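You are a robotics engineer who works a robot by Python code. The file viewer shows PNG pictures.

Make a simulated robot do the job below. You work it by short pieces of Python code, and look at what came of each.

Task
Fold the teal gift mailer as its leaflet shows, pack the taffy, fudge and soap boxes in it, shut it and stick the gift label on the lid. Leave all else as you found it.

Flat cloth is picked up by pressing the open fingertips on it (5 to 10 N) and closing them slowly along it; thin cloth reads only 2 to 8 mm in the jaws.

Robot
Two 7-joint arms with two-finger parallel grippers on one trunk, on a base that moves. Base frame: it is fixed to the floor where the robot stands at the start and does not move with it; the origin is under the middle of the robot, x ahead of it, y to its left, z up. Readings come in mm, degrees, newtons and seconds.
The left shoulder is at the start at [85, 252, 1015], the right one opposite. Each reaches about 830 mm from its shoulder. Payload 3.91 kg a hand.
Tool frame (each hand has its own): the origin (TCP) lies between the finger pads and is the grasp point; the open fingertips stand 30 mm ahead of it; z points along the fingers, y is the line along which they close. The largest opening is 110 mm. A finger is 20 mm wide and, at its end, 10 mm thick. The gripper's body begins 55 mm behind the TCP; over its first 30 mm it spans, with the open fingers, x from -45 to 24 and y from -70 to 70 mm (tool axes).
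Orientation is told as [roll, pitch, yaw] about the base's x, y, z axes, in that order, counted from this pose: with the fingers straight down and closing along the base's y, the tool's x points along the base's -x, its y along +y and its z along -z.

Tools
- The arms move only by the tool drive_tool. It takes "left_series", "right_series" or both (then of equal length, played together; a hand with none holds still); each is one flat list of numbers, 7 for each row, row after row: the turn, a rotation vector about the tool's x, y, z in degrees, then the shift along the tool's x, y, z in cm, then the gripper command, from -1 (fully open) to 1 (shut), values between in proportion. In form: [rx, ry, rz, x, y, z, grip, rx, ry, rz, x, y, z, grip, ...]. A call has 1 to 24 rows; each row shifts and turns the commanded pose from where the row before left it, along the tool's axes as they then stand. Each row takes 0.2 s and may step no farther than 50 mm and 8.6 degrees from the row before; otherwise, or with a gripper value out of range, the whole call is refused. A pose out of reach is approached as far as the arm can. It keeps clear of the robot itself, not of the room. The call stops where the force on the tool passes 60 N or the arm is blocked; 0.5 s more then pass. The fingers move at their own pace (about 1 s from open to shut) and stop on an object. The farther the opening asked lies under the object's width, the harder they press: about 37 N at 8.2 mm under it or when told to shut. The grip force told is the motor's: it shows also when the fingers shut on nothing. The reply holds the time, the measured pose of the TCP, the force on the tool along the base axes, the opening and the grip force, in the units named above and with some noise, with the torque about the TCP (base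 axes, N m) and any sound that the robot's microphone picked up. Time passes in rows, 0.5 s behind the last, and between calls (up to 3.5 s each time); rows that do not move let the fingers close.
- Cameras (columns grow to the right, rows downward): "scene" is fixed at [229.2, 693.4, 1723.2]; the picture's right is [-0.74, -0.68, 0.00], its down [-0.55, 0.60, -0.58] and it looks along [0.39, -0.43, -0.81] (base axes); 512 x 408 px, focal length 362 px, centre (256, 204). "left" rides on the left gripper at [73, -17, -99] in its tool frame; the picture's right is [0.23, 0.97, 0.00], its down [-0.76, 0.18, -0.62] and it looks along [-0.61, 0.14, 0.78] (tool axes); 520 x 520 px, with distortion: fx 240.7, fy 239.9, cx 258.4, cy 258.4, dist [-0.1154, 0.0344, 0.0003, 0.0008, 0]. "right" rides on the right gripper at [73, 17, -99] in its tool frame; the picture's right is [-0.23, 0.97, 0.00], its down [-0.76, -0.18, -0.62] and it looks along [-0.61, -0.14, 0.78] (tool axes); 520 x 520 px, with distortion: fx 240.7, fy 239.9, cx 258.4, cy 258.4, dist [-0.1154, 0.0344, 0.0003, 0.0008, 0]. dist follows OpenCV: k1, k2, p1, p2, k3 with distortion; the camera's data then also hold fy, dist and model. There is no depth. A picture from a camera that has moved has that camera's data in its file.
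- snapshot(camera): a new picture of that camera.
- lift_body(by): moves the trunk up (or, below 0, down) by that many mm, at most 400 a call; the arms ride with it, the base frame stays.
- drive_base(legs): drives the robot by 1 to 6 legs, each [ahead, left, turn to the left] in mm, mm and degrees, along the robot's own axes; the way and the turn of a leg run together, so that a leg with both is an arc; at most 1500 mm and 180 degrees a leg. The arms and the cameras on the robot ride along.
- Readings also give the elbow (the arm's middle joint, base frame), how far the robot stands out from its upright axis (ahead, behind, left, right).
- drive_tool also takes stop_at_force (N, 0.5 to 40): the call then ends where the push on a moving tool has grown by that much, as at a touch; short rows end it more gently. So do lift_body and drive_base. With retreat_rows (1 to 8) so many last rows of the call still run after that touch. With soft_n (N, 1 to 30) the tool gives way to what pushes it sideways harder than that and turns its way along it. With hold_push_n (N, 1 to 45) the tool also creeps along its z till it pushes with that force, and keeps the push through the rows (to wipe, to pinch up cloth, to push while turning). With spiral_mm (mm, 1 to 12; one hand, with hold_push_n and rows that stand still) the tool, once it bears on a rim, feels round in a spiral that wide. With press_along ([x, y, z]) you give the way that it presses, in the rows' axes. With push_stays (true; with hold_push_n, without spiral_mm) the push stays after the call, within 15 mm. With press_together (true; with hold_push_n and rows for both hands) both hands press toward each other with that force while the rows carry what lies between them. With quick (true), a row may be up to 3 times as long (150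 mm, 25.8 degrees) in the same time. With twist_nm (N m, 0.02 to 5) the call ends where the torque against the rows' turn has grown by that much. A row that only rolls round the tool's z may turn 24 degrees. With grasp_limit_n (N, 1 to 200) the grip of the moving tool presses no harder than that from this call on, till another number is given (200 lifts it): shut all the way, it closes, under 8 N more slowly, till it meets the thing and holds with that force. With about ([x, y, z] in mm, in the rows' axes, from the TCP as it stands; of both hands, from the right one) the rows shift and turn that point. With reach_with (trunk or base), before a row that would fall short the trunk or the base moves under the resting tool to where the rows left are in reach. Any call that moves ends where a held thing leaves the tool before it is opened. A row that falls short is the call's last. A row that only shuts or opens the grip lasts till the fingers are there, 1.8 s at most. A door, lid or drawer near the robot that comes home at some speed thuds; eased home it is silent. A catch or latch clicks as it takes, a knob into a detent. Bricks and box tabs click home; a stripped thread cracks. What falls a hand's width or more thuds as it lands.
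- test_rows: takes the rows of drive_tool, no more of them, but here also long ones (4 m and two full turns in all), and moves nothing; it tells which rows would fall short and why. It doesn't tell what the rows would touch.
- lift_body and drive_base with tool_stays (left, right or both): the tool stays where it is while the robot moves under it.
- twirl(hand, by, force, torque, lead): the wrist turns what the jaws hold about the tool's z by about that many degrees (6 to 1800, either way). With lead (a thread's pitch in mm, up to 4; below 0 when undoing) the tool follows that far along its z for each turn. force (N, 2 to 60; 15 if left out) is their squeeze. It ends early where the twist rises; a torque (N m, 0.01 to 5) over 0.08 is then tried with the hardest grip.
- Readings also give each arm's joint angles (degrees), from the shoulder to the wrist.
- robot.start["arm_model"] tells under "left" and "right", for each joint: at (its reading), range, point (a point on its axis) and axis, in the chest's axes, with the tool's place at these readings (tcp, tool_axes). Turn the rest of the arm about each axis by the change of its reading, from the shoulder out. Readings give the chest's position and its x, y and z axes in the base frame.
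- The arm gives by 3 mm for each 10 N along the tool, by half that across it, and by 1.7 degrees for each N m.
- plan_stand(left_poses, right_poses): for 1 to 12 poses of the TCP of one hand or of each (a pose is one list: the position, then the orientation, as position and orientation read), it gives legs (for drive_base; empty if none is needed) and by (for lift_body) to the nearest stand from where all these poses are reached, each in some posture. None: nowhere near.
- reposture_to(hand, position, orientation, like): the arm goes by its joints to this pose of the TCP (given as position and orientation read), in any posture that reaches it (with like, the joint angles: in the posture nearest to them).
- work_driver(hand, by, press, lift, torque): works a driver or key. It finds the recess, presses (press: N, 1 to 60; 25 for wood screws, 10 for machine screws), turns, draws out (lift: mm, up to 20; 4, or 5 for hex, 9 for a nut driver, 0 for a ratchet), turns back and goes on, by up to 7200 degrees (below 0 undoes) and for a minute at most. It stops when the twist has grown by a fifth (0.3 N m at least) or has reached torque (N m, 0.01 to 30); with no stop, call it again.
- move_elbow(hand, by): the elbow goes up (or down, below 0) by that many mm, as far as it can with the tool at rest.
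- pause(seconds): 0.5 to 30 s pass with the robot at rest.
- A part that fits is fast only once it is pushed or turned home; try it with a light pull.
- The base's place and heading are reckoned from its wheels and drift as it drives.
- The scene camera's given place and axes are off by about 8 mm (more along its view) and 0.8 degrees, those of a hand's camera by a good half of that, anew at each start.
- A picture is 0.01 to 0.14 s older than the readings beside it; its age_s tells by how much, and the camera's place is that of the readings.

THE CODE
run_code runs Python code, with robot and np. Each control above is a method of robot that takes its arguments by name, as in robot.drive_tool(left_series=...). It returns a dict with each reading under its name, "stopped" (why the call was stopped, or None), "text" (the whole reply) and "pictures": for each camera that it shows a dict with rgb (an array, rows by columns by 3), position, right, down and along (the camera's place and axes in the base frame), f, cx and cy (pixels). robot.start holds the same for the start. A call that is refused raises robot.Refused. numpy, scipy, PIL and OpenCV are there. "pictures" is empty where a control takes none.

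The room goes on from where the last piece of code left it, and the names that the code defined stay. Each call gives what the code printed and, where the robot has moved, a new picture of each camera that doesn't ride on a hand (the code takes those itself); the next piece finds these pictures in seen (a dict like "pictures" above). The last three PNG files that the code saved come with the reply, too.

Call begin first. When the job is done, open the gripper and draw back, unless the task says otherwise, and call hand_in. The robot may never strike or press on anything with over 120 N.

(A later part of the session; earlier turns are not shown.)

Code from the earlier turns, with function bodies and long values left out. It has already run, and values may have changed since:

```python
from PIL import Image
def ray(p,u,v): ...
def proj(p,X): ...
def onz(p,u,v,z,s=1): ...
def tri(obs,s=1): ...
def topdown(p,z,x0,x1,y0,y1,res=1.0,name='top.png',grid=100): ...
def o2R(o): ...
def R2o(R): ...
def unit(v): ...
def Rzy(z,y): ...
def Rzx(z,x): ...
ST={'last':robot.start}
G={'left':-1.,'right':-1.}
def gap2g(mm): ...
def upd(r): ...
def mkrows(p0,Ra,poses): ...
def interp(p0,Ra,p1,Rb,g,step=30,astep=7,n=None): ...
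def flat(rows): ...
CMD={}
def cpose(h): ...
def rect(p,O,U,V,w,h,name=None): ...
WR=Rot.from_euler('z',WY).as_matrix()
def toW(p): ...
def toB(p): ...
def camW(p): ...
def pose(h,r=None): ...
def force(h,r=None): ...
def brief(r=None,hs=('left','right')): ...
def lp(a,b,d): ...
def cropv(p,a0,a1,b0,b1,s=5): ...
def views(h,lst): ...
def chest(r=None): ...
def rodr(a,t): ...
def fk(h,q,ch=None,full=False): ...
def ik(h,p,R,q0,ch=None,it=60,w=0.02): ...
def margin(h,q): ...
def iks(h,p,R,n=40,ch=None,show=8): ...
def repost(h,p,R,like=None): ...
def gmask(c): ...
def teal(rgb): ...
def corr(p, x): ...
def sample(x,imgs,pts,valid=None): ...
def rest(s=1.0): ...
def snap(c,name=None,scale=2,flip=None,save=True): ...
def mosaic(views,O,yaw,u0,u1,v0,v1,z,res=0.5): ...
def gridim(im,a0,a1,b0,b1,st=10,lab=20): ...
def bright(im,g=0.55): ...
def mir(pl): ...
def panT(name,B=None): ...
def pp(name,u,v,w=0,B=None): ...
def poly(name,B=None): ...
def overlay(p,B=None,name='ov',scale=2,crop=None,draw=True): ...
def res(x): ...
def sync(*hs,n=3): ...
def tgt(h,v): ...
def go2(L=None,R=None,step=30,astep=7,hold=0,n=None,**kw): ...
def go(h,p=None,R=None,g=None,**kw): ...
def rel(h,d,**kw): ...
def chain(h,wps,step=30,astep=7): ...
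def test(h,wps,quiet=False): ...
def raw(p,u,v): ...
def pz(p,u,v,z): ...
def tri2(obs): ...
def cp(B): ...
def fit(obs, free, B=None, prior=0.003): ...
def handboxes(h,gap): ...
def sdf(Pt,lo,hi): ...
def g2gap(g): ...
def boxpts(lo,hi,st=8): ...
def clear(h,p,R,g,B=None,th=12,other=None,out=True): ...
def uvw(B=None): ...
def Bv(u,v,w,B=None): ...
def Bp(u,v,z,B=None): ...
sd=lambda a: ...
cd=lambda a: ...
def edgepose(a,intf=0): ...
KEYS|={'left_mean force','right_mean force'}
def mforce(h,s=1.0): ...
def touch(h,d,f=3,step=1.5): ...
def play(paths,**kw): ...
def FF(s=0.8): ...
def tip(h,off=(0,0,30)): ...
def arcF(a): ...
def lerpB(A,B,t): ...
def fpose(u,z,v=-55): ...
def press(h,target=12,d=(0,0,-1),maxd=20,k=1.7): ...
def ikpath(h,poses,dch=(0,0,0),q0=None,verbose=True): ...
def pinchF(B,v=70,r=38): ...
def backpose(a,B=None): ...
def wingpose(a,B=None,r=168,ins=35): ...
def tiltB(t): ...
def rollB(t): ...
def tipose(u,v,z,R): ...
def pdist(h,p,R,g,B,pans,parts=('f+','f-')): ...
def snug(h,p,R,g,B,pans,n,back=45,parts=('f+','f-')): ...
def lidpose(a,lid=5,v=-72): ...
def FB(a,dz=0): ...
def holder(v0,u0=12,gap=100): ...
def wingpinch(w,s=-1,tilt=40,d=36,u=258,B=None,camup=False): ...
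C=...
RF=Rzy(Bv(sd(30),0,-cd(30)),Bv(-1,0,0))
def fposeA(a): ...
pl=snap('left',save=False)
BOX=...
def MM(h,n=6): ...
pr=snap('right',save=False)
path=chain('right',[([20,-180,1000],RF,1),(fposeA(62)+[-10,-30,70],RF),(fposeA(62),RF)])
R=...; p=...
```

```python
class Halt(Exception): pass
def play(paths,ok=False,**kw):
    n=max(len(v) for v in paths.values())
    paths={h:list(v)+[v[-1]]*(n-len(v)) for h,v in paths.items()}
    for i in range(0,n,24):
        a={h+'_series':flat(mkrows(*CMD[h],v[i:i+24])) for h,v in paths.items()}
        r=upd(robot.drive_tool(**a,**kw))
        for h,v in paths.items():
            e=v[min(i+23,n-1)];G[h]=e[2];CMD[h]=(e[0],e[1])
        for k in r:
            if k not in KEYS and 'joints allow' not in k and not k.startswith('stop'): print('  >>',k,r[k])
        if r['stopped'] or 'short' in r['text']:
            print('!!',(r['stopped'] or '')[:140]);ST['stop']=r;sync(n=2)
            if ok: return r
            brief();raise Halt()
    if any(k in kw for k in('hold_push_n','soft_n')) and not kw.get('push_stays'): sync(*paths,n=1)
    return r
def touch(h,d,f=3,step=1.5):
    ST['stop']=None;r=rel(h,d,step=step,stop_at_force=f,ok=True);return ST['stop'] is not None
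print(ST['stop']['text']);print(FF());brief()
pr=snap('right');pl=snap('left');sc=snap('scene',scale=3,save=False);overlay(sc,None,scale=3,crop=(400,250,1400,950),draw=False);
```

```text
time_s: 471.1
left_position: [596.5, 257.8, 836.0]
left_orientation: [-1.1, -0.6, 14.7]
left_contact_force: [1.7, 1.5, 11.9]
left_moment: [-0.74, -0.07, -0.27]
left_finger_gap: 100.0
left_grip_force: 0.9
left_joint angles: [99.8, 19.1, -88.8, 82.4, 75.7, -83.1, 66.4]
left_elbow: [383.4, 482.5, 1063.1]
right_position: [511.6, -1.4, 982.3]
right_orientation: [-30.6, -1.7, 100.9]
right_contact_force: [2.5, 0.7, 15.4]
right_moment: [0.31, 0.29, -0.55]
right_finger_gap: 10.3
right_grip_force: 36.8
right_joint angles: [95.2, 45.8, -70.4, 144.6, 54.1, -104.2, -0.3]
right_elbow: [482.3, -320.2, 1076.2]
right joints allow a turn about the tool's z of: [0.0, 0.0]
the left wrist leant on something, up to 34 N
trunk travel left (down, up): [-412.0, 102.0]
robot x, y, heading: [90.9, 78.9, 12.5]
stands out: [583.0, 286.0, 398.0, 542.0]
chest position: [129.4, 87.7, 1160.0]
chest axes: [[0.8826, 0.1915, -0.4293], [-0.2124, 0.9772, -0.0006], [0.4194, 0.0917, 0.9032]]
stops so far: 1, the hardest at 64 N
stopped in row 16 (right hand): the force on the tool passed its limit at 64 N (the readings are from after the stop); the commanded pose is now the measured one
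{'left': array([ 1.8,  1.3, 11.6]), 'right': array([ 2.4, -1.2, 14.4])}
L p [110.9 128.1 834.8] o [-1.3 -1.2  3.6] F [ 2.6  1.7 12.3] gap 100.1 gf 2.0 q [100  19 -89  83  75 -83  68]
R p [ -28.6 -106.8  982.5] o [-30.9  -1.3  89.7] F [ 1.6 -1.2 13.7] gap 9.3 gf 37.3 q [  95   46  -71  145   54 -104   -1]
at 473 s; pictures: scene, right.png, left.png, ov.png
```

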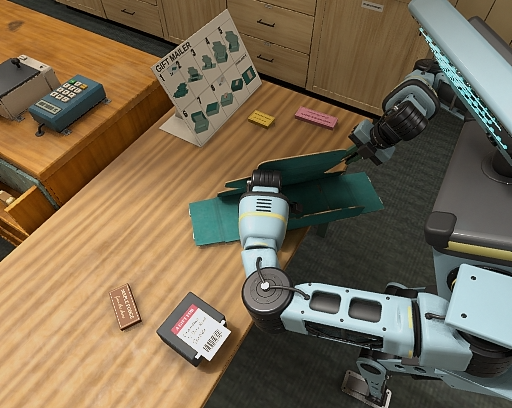

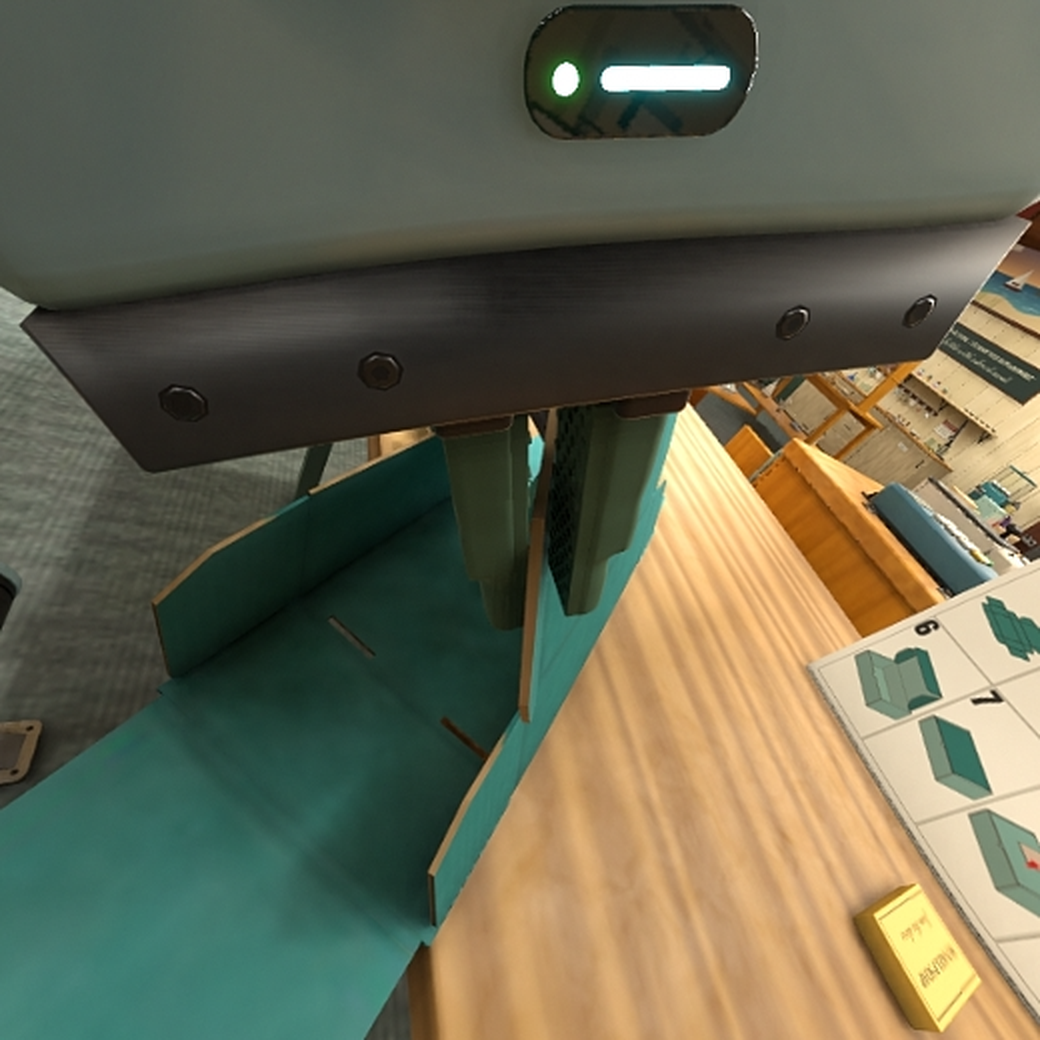

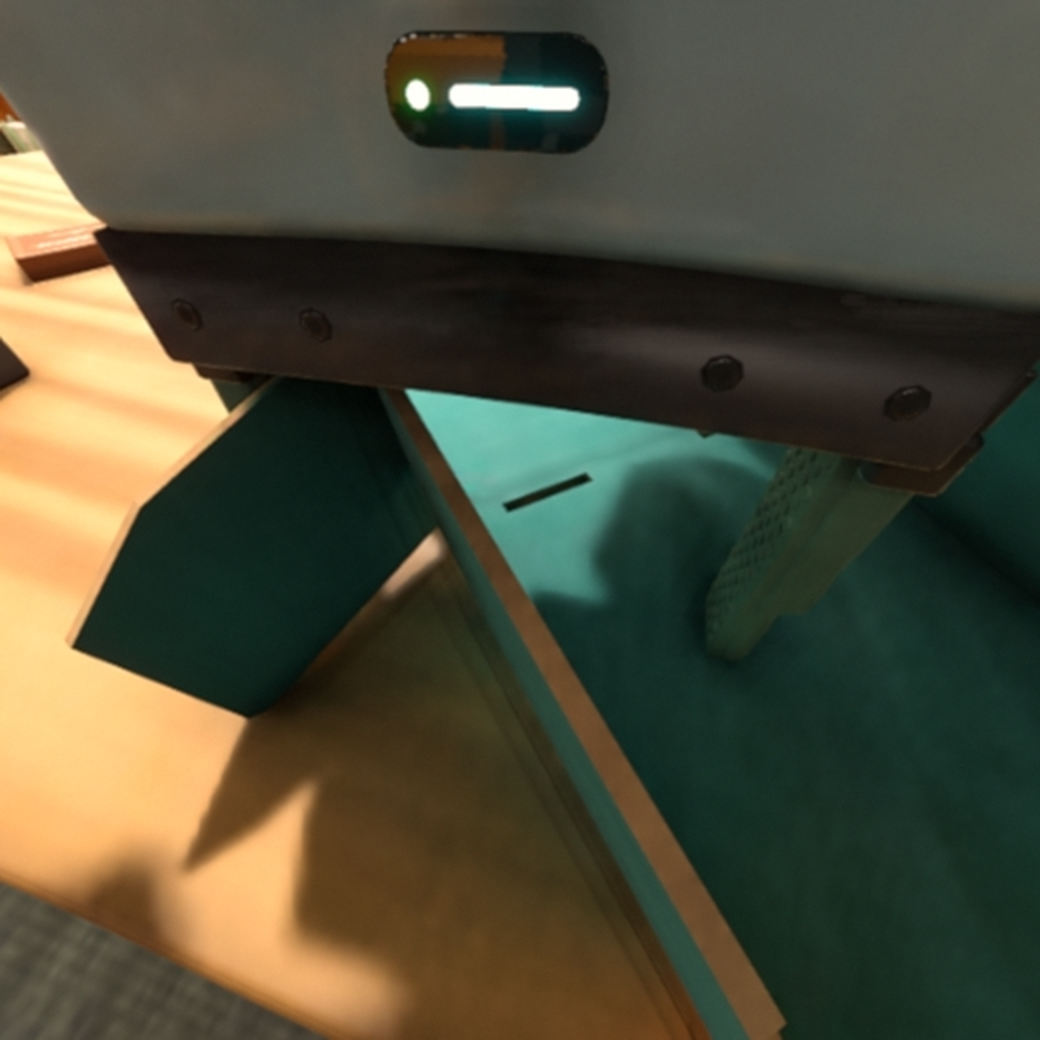

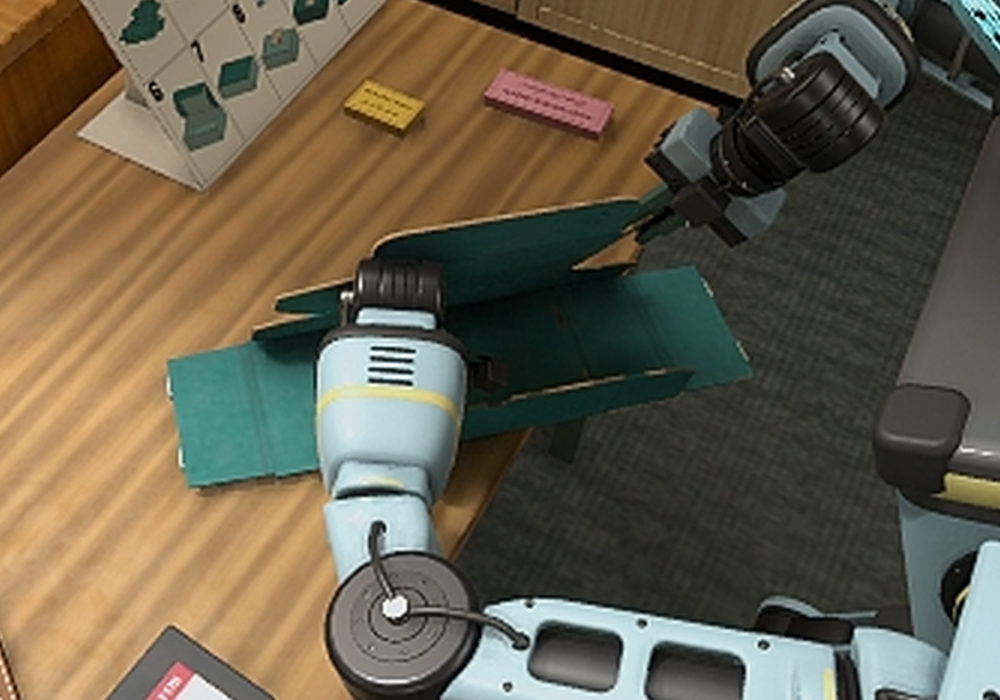

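```python
B=cp(BOX);B.update(x=90,y=20,yaw=-50);B['a'].update(F=85,B=95,lid=0,wR=-30,eFL=-60)
obs=[(sc,'IL',75.5,291,400+168,250+358),(sc,'IL',-75.5,291,400+189,250+486),(sc,'IR',75.5,-291,400+696,250+266),(sc,'IR',-75.5,-291,400+750,250+375),
(pr,'floor',-60,-122,331,618),(pr,'floor',-27,-122,374,655),(pr,'floor',27,-122,445,719),(pl,'floor',-60,122,506,508),(pl,'floor',-27,122,590,478),
(pr,'eFR',-142,-202.5,156,603,0),(pr,'F',-160.5,-126,309,492,0),(pr,'eBR',142,-202.5,432,874,0),(pl,'eFL',-142,202.5,72,643,0),(pr,'wR',163,-117,525,718,0),(sc,'wL',289,187,400+277,250+298)]
B=fit(obs,['x','y','yaw','B','F','eFL','lid','eFR','eBR'],B,prior=0.05)
overlay(sc,B,scale=3,crop=(400,250,1400,950));overlay(pr,B,'right');overlay(pl,B,'left')
clear('left',*pose('left'),G['left'],B);clear('right',*pose('right'),gap2g(9),B)
```

```text
{'x': 91.4, 'y': 17.1, 'yaw': -45.4, 'B': 116.6, 'F': 77.6, 'eFL': -108.9, 'lid': -0.0, 'eFR': 2.0, 'eBR': 2.0} res [ 1.3  2.7  1.5  1.8 -0.1 -0.7  2.  -0.9  0.5 -1.6  0.9 -2.5  0.6 -2.6  1.1 -7.9  3.2 -7.6  0.4 -0.5  2.2  1.1  0.3 -0.4 -6.1  2.4 -7.  16.2 -0.9
  0.2]
l {'f-/floor': 2.8, 'f+/F': 1.8, 'body/F': 9.1, 'body/lid': -1.6, 'wrist/lid': -18.5, 'wrist/tuck': -28.3, 'f+/eFL': -4.4, 'body/eFL': 11.1, 'f+/SL': 11.8, 'wrist/wL': -0.1, 'f+/table': 3.2, 'f-/table': 5.7}
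r {'f-/wR': -2.4}
at 473 s; pictures: ov.png, right.png, left.png
```

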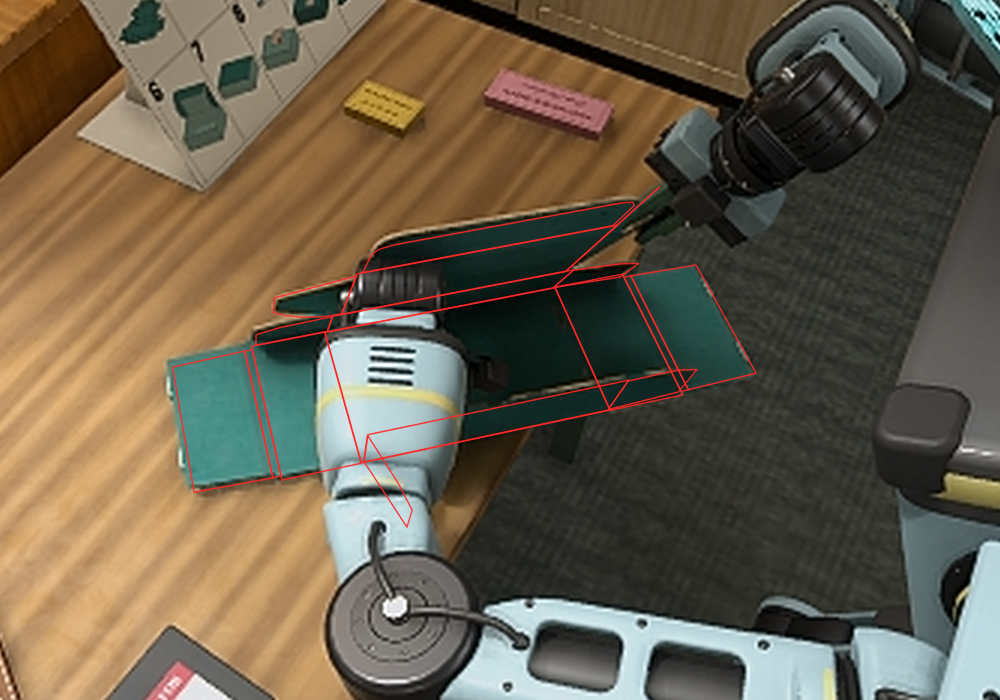

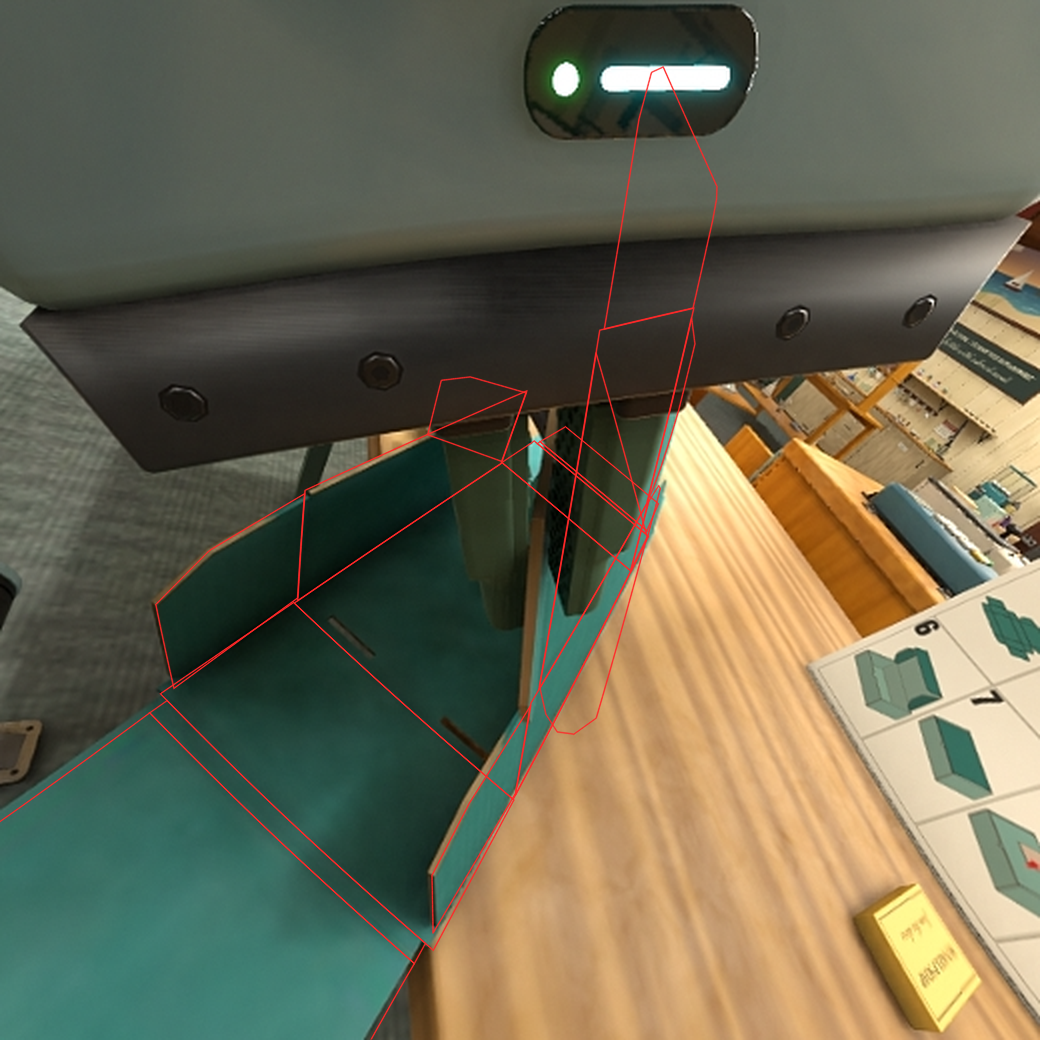

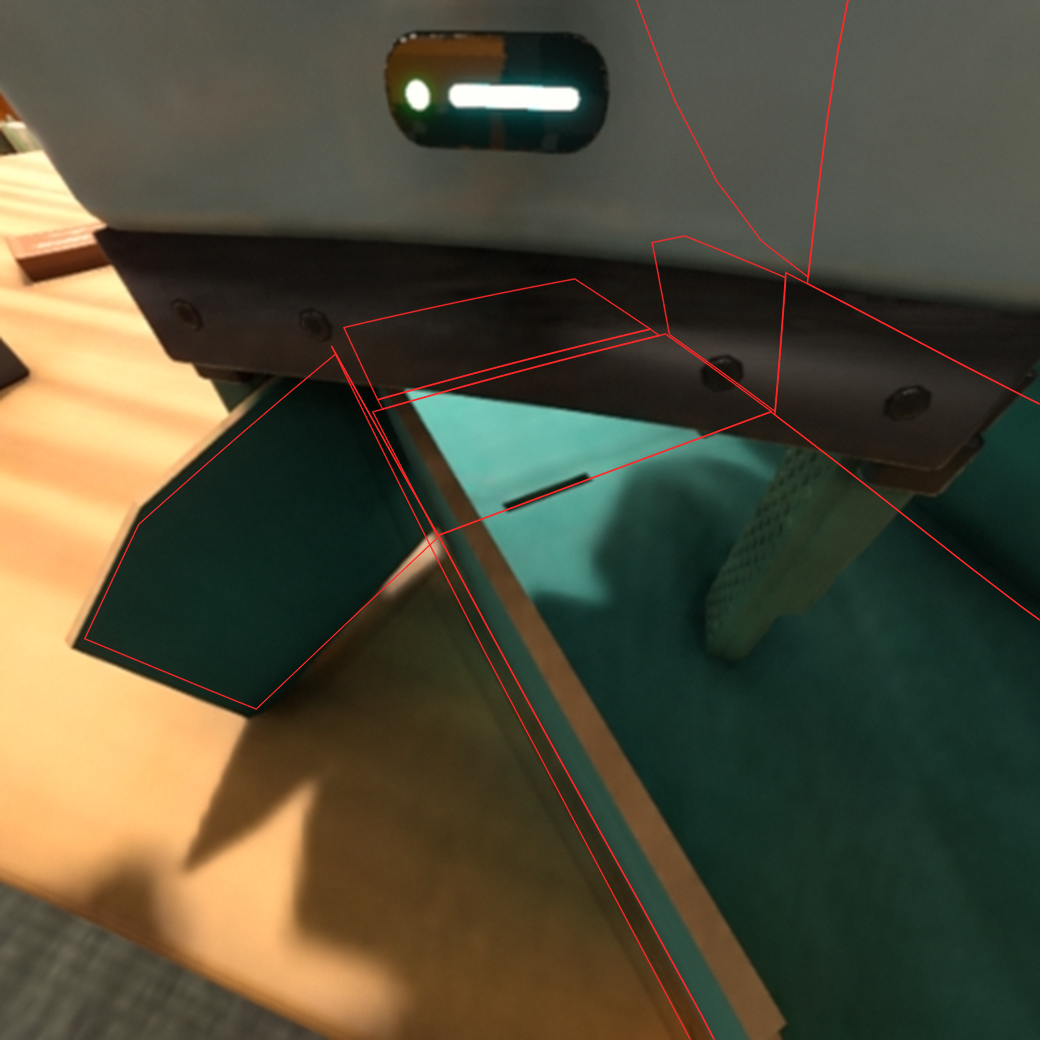

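```python
BOX=cp(B);sync()
p,R=CMD['right']
if test('right',[(p+[25,-30,10],R),(p+[55,-125,15],R)]):
    go('right',g=gap2g(45),hold=4);print(FF())
    play({'right':chain('right',[(p+[25,-30,10],),(p+[55,-125,15],)],step=8)});print(FF())
brief();pr=snap('right');pl=snap('left')
```

```text
right every row is in reach
  >> right hand out of reach, approached as far as the arm can row 1 (row 1: joint 4 at its end (1 is at the shoulder); short by 0.0 mm and 3.0 degrees)
  >> the left wrist leant on something, up to 7 N 
!! 
L p [109.3 128.2 833.2] o [-0.6 -0.8  3.7] F [0.4 0.5 2.7] gap 99.9 gf 0.2 q [100  19 -89  83  75 -83  68]
R p [ -28.1 -107.7  980.5] o [-30.3  -2.2  88.3] F [-0.1 -0.7  0.5] gap 45.0 gf 0.3 q [  95   46  -70  145   54 -104    0]
Traceback (most recent call last):
  File "code66", line 5, in <module>
    go('right',g=gap2g(45),hold=4);print(FF())
    ~~^^^^^^^^^^^^^^^^^^^^^^^^^^^^
  File "code23", line 33, in go
    return go2(**{h[0].upper():(p,R,g)},**kw)
  File "code23", line 31, in go2
    return play(paths,**kw)
  File "code64", line 16, in play
    brief();raise Halt()
            ^^^^^^^^^^^^
Halt
at 477 s; pictures: scene
```

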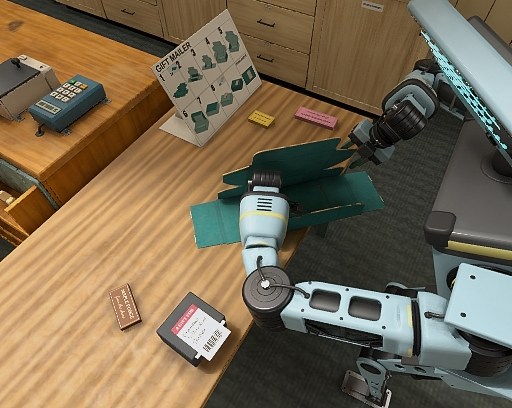

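```python
p,R=CMD['right']
play({'right':chain('right',[(p+[25,-30,10],),(p+[55,-125,15],)],step=8)},ok=True);sync();print(FF());brief()
pr=snap('right')
```

```text
{'left': array([-0.1,  0.9,  3.8]), 'right': array([ 0.2,  0. , -0.2])}
L p [109.2 128.1 833.2] o [-0.6 -0.8  3.8] F [0.  1.6 3.6] gap 99.9 gf 0.9 q [100  19 -89  83  75 -83  68]
R p [  25.7 -231.6  991.7] o [-30.3  -2.2  88.4] F [-0.4 -1.3  0. ] gap 45.0 gf 0.1 q [ 92  70 -63 136  61 -85 -24]
at 484 s; pictures: scene, right.png
```

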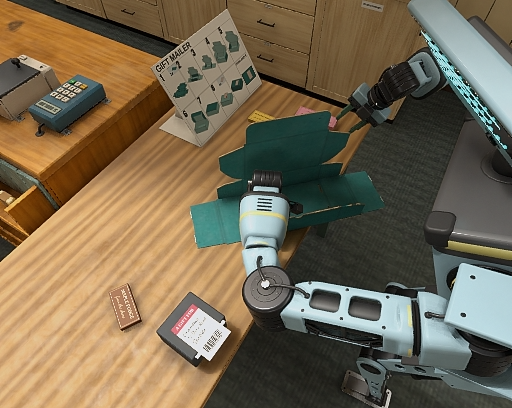

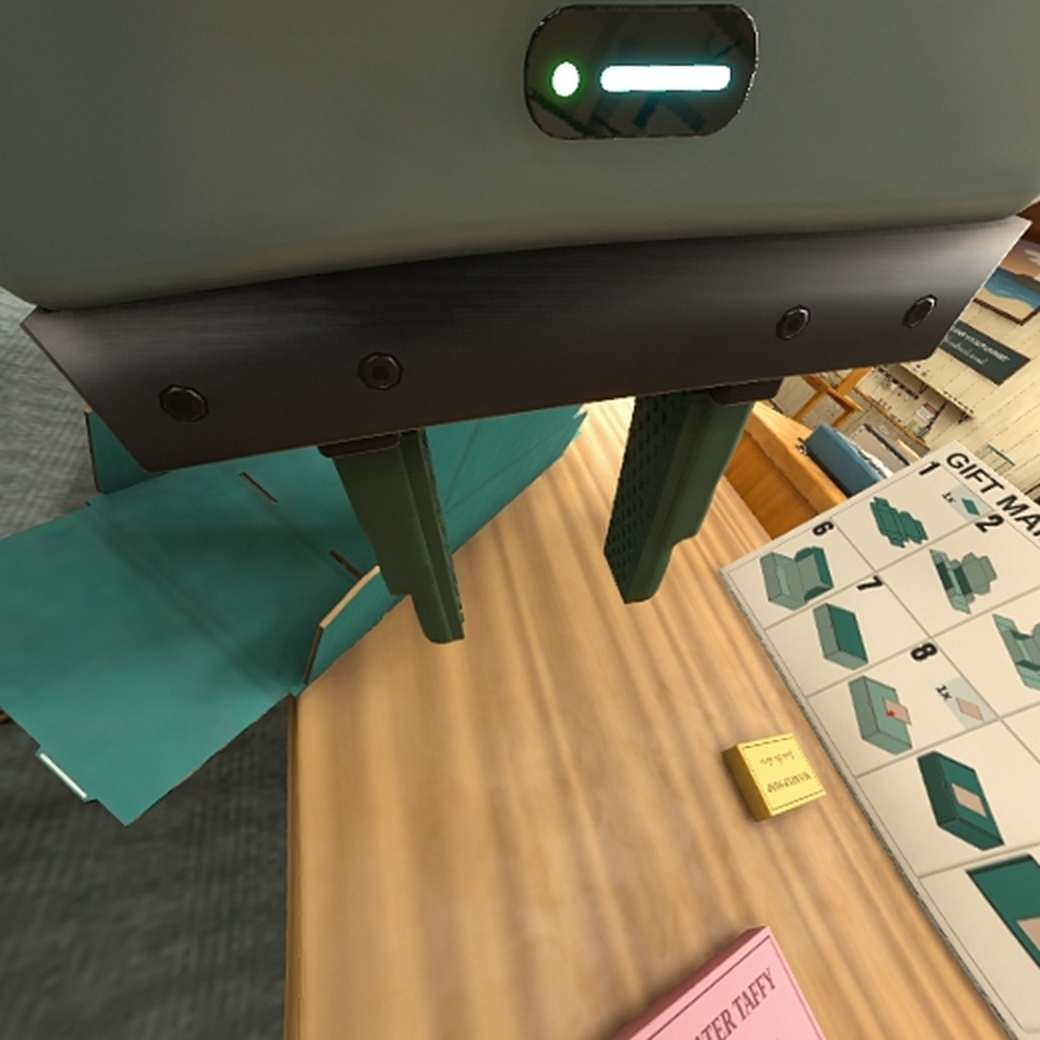

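```python
rel('left',Bv(0,6,3),n=2);rel('left',Bv(0,35,10),step=10);rel('left',Bv(-10,5,100),step=20)
wp=[([60,260,1000],o2R([-20,-5,-30]))]
if test('left',wp): go('left',*wp[0],g=-1)
wp=[([-20,-260,1030],o2R([15,-15,50]))]
if test('right',wp): go('right',*wp[0],g=-1,hold=2)
sync();BOX['a'].update(B=92,eFL=-70,wR=10)
pl=snap('left',save=False);overlay(pl,None,'left');pr=snap('right',save=False);overlay(pr,None,'right');sc=snap('scene',scale=3,save=False);overlay(sc,None,scale=3,crop=(400,250,1400,950));brief()
```

```text
left every row is in reach
right every row is in reach
L p [  58.8  259.1 1000.3] o [-19.5  -4.8 -30. ] F [ 1.1 -0.7  0.6] gap 109.8 gf 0.0 q [104  49 -70 104 102 -90  24]
R p [ -19.4 -261.9 1030.4] o [ 14.9 -15.   50.1] F [-0.6 -1.1 -0.8] gap 109.7 gf 0.0 q [ 95  75 -56 118 109 -92  -7]
at 494 s; pictures: scene, left.png, right.png, ov.png
```

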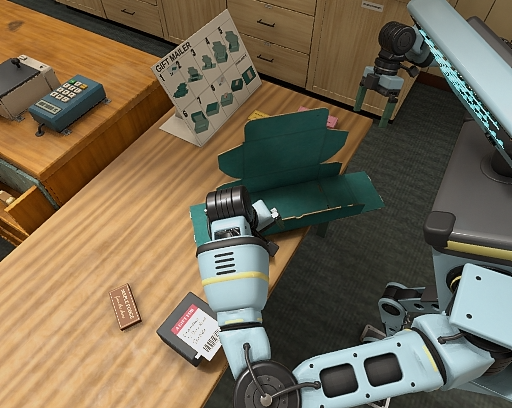

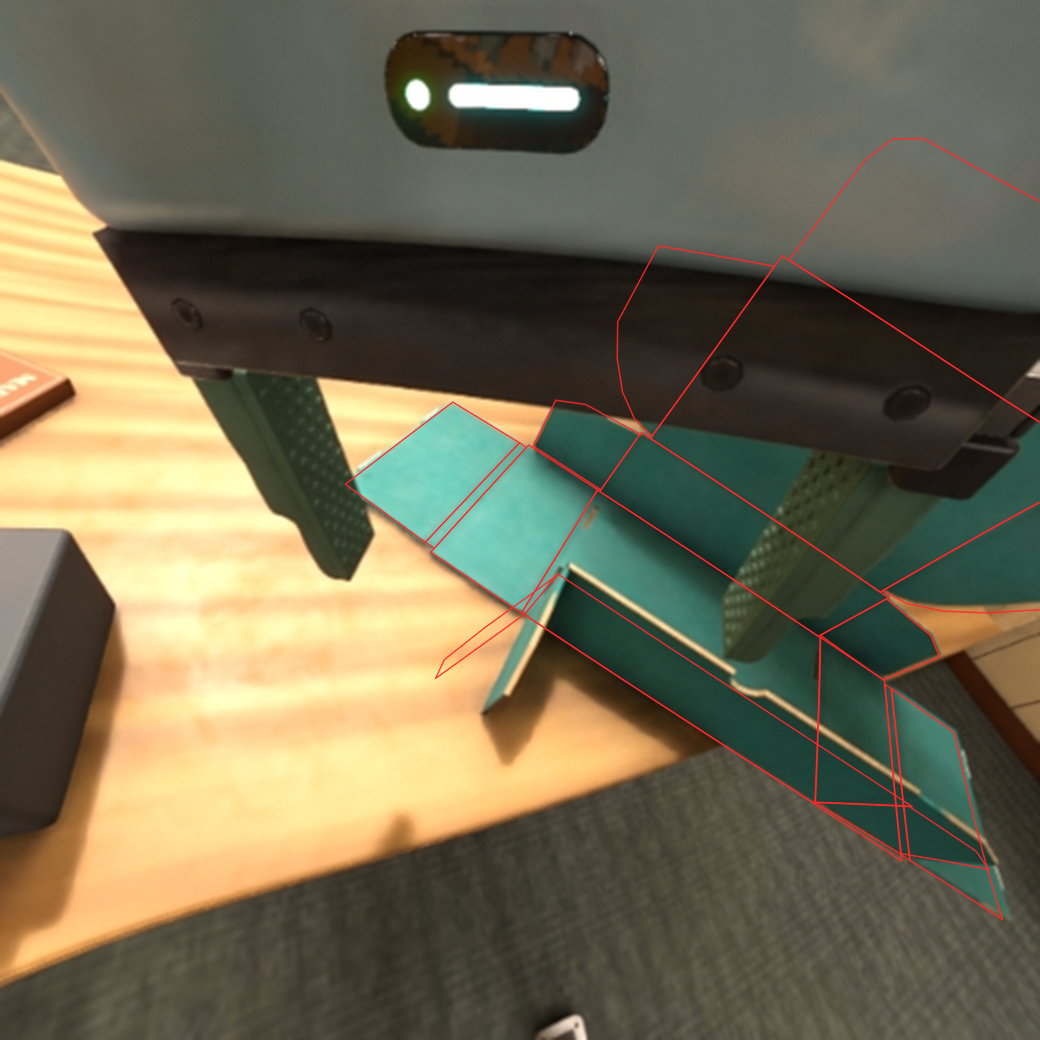

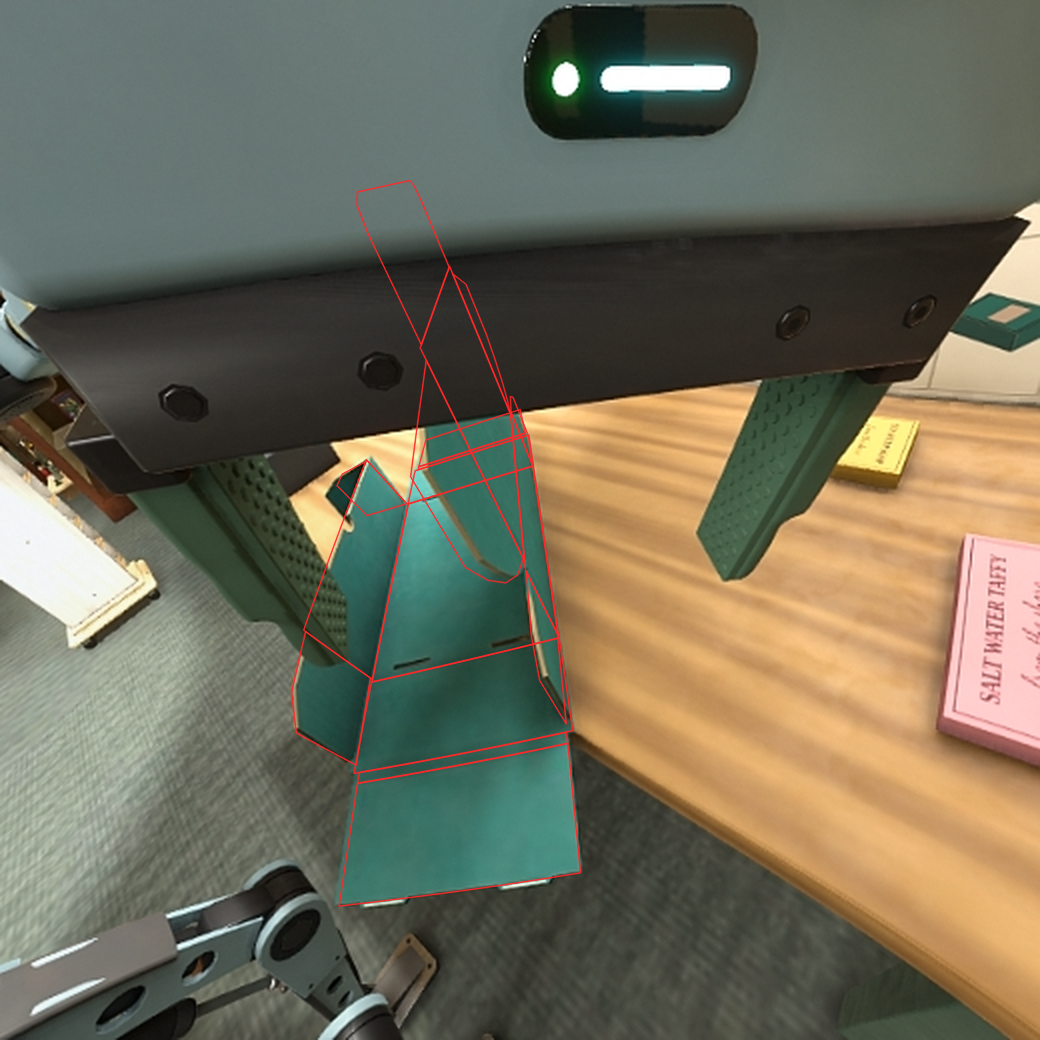

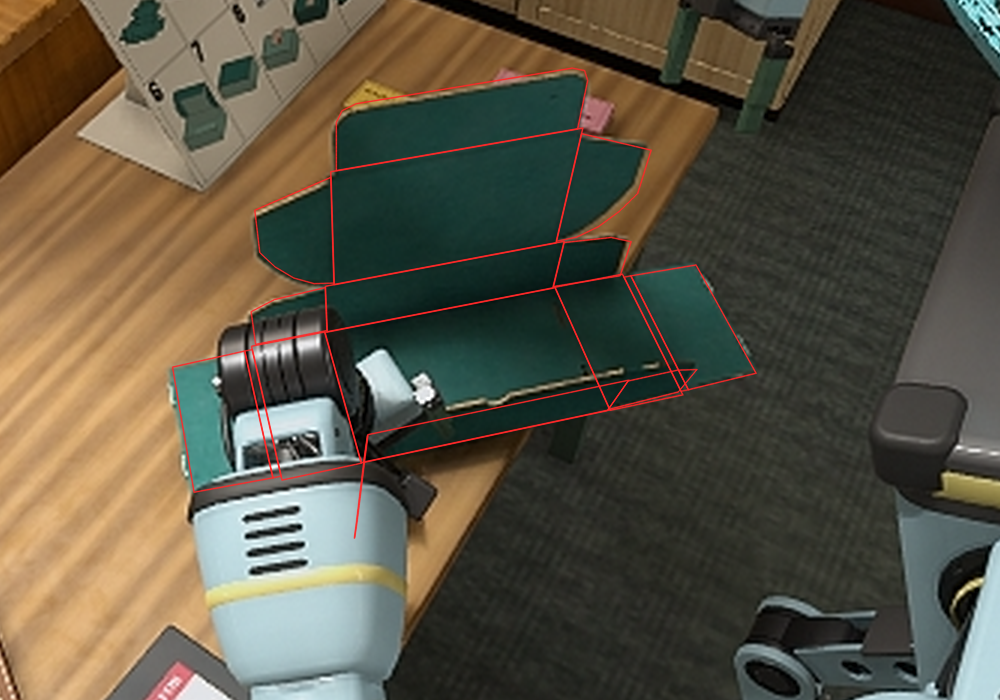

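```python
obs=[(pl,'IL',75.5,291,452,402),(pl,'IL',-75.5,291,346,485),(pl,'F',-160.5,126,570,566,0),(pl,'F',-160.5,-126,920,792,0),(pl,'eFL',-142,202.5,484,712,0),(pl,'eFL',-154.5,178,509,694,0),(pl,'IR',-75.5,-291,1008,918),(pl,'eBR',142,-202.5,940,652,0),(pl,'SL',-82.5,207,432,553),
(pr,'IR',75.5,-291,580,872),(pr,'IR',-75.5,-291,339,907),(pr,'floor',-60,-122,394,667),(pr,'floor',27,-122,493,645),(pr,'eFR',-142,-202.5,297,731,0),(pr,'eBR',142,-202.5,545,675,0),(pr,'F',-160.5,126,368,460,0),(pr,'eFL',-142,202.5,327,495,0),(sc,'wR',289,-187,400+646,250+148),(sc,'tuck',390,-106,400+583,250+72),(sc,'wL',289,187,400+255,250+214)]
BOX=fit(obs,['x','y','yaw','B','F','eFL','lid','eFR','eBR','wR'],BOX,prior=0.05)
def oth(h):
    o='left' if h=='right' else 'right';return (*CMD[o],G[o])
def check(h,path,allow=(),mn=3,Bs=None,every=1,reach=True):
    bad={};g0=G[h]
    for i in list(range(0,len(path),every))+[len(path)-1]:
        p,R,g=path[i];B=Bs[i] if isinstance(Bs,list) else Bs
        for gg in {g,g0}:
            for k,d in clear(h,p,R,gg,B,th=mn,other=oth(h),out=False).items():
                if any(a in k for a in allow): continue
                if d<mn+(8 if 'other' in k else 0): bad[k]=min(bad.get(k,(99,))[0],d),i
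        if i>=6: g0=g
    if bad: print('CLEARANCE',h,bad);raise Halt()
    if reach:
        k=int(np.ceil(len(path)/23));sub=path[k-1::k]+[path[-1]]
        if not test(h,sub,quiet=True): raise Halt()
def mv(h,wps,allow=(),mn=3,step=25,astep=7,hold=0,B=None,**kw):
    path=chain(h,wps,step,astep);check(h,path,allow,mn,B);return play({h:path+[path[-1]]*hold},**kw)
p_,R_=pinchF(BOX,45)
mv('left',[(p_-R_[:,2]*110,R_,gap2g(40)),(p_-R_[:,2]*62,)],hold=2)
pl=snap('left',save=False);overlay(pl,None,'left');
```

```text
{'x': 89.7, 'y': 17.4, 'yaw': -44.6, 'B': 82.2, 'F': 77.0, 'eFL': -94.0, 'lid': 13.4, 'eFR': 3.8, 'eBR': 7.9, 'wR': 10.2} res [ 1.3 -0.6  1.9 -1.6  5.9 -7.3  2.6 -8.5 -2.9  1.5 -3.3 15.1  1.5  0.7  0.7 -0.1  1.2 -1.6 -2.1  0.6 -0.9 -0.8 -0.6 -1.9  0.5 -0.9 -0.8 -1.6  0.
 -0.7  2.8 -0.6  1.1 -4.5  0.6 -0.2  0.5  0.4 -0.2 -1.2]
at 498 s; pictures: scene, left.png
```

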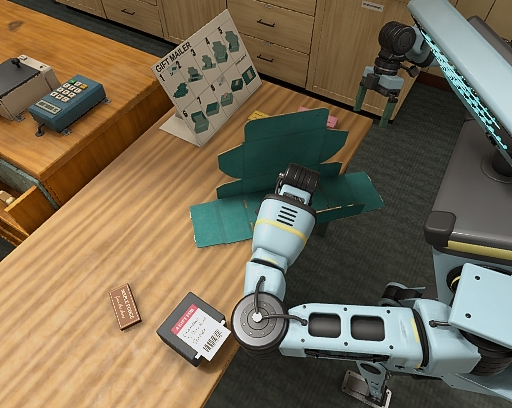

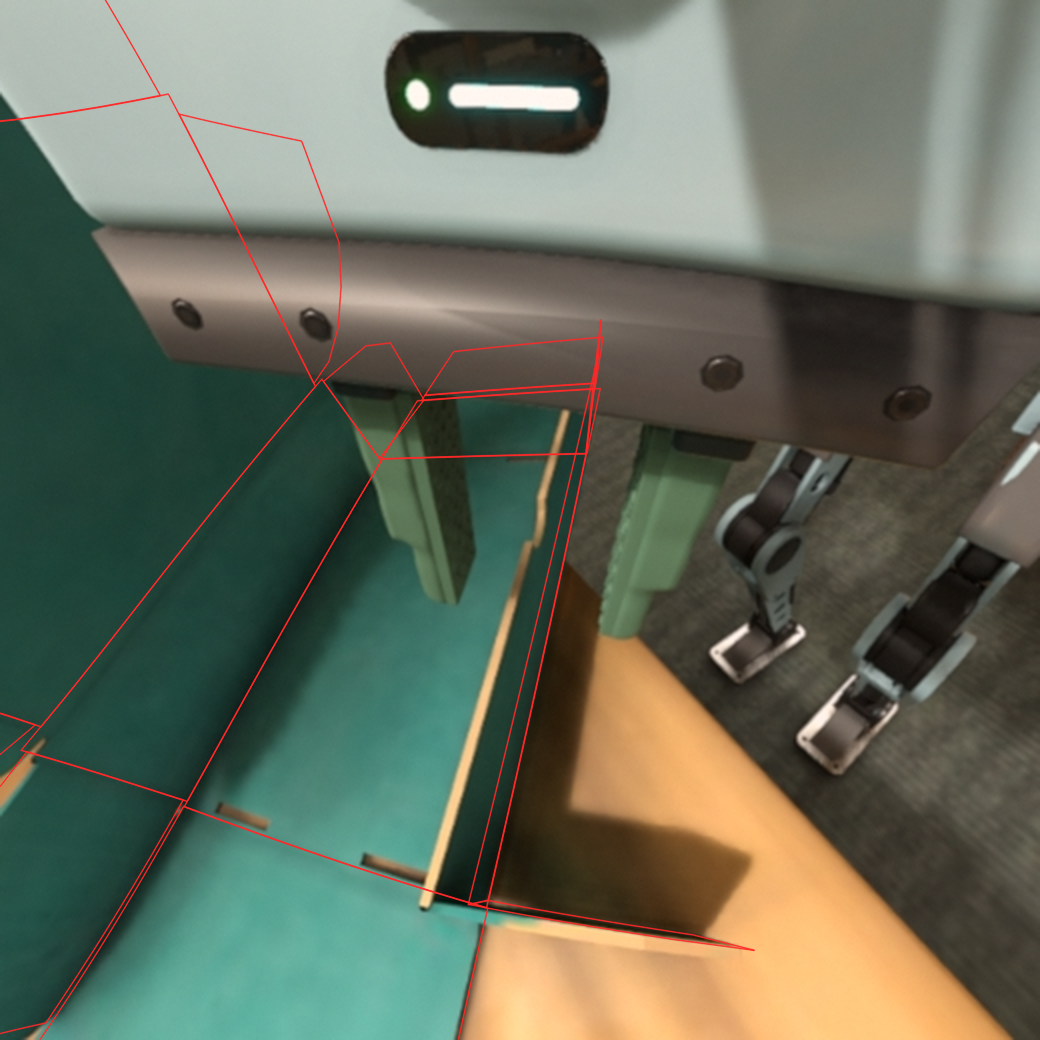

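```python
obs=[(pl,'floor',60,122,218,807),(pl,'floor',27,122,268,825),(pl,'floor',-27,122,362,860),(pl,'F',-160.5,126,425,907,0),(pl,'B',160.5,126,33,757,0),(pl,'floor',-27,-122,506,459)]
B=fit(obs,['x','y','F','B'],BOX,prior=0.05);B['a']['lid']=94-B['a']['B']
a=overlay(pl,B,None,scale=4,crop=(700,1600,1700,2080),draw=False);b=overlay(pl,B,None,scale=4,crop=(700,1600,1700,2080))
Image.fromarray(np.vstack([bright(a,0.7),b])).save('a.png');BOX=B
```

```text
{'x': 92.1, 'y': 18.4, 'F': 83.7, 'B': 91.7} res [ 0.7 -0.2  0.4 -0.1 -1.3  1.2 -0.5  1.7  0.9 -2.5  0.2 -1.5]
at 498 s; pictures: a.png
```

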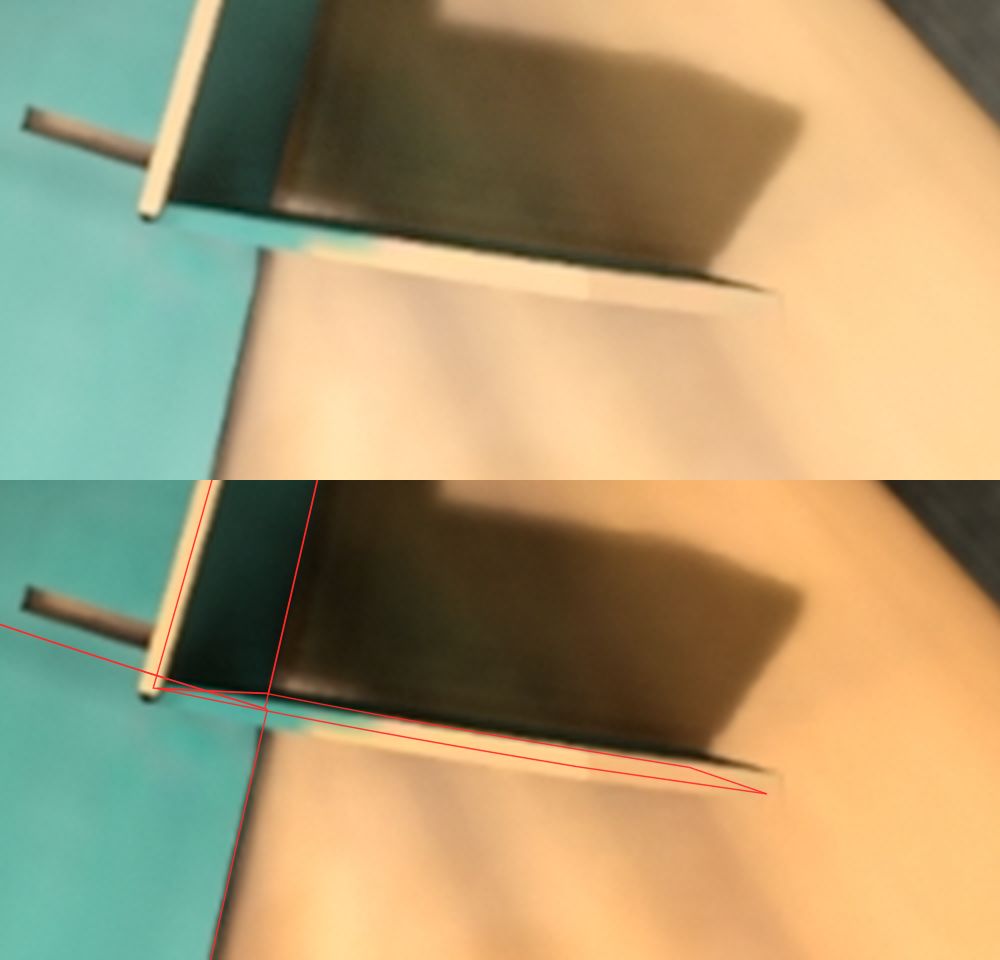

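```python
p_,R_=pinchF(BOX,45)
mv('left',[(p_-R_[:,2]*55,R_),(p_,)],step=14,hold=1);go('left',g=1,hold=5,grasp_limit_n=35);print(FF())
A=FB(90,8);A['roll']=-2;Z=dict(cp(A),x=60,y=20,yaw=0);Z0=dict(cp(Z),z=801.5,roll=0)
Bs=[FB(87,3),A]+[lerpB(A,Z,t) for t in np.linspace(0,1,17)[1:]]+[dict(cp(Z),z=805,roll=-1),Z0]
path=[(*pinchF(C,45),1) for C in Bs];check('left',path,('f+/F','f-/F'),Bs=Bs)
print(min(clear('right',*CMD['right'],G['right'],C,th=60,out=False).values() or [99]) if False else [min(list(clear('right',*CMD['right'],G['right'],C,th=80,out=False).values())+[99]) for C in Bs[::3]])
play({'left':path});print(FF());BOX=Z0
go('left',g=gap2g(36),hold=3,grasp_limit_n=200);rel('left',[0,0,75],step=20,hold=2)
pl=snap('left',save=False);overlay(pl,None,'left');pr=snap('right',save=False);overlay(pr,None,'right');
```

```text
{'left': array([ 0.1,  0.1, -0.3]), 'right': array([0.2, 0.1, 0.3])}
[99, 99, 99, 99, 99, 99, 99]
{'left': array([ 0.1,  0. , -0. ]), 'right': array([0.2, 0.2, 0.2])}
at 510 s; pictures: scene, left.png, right.png
```

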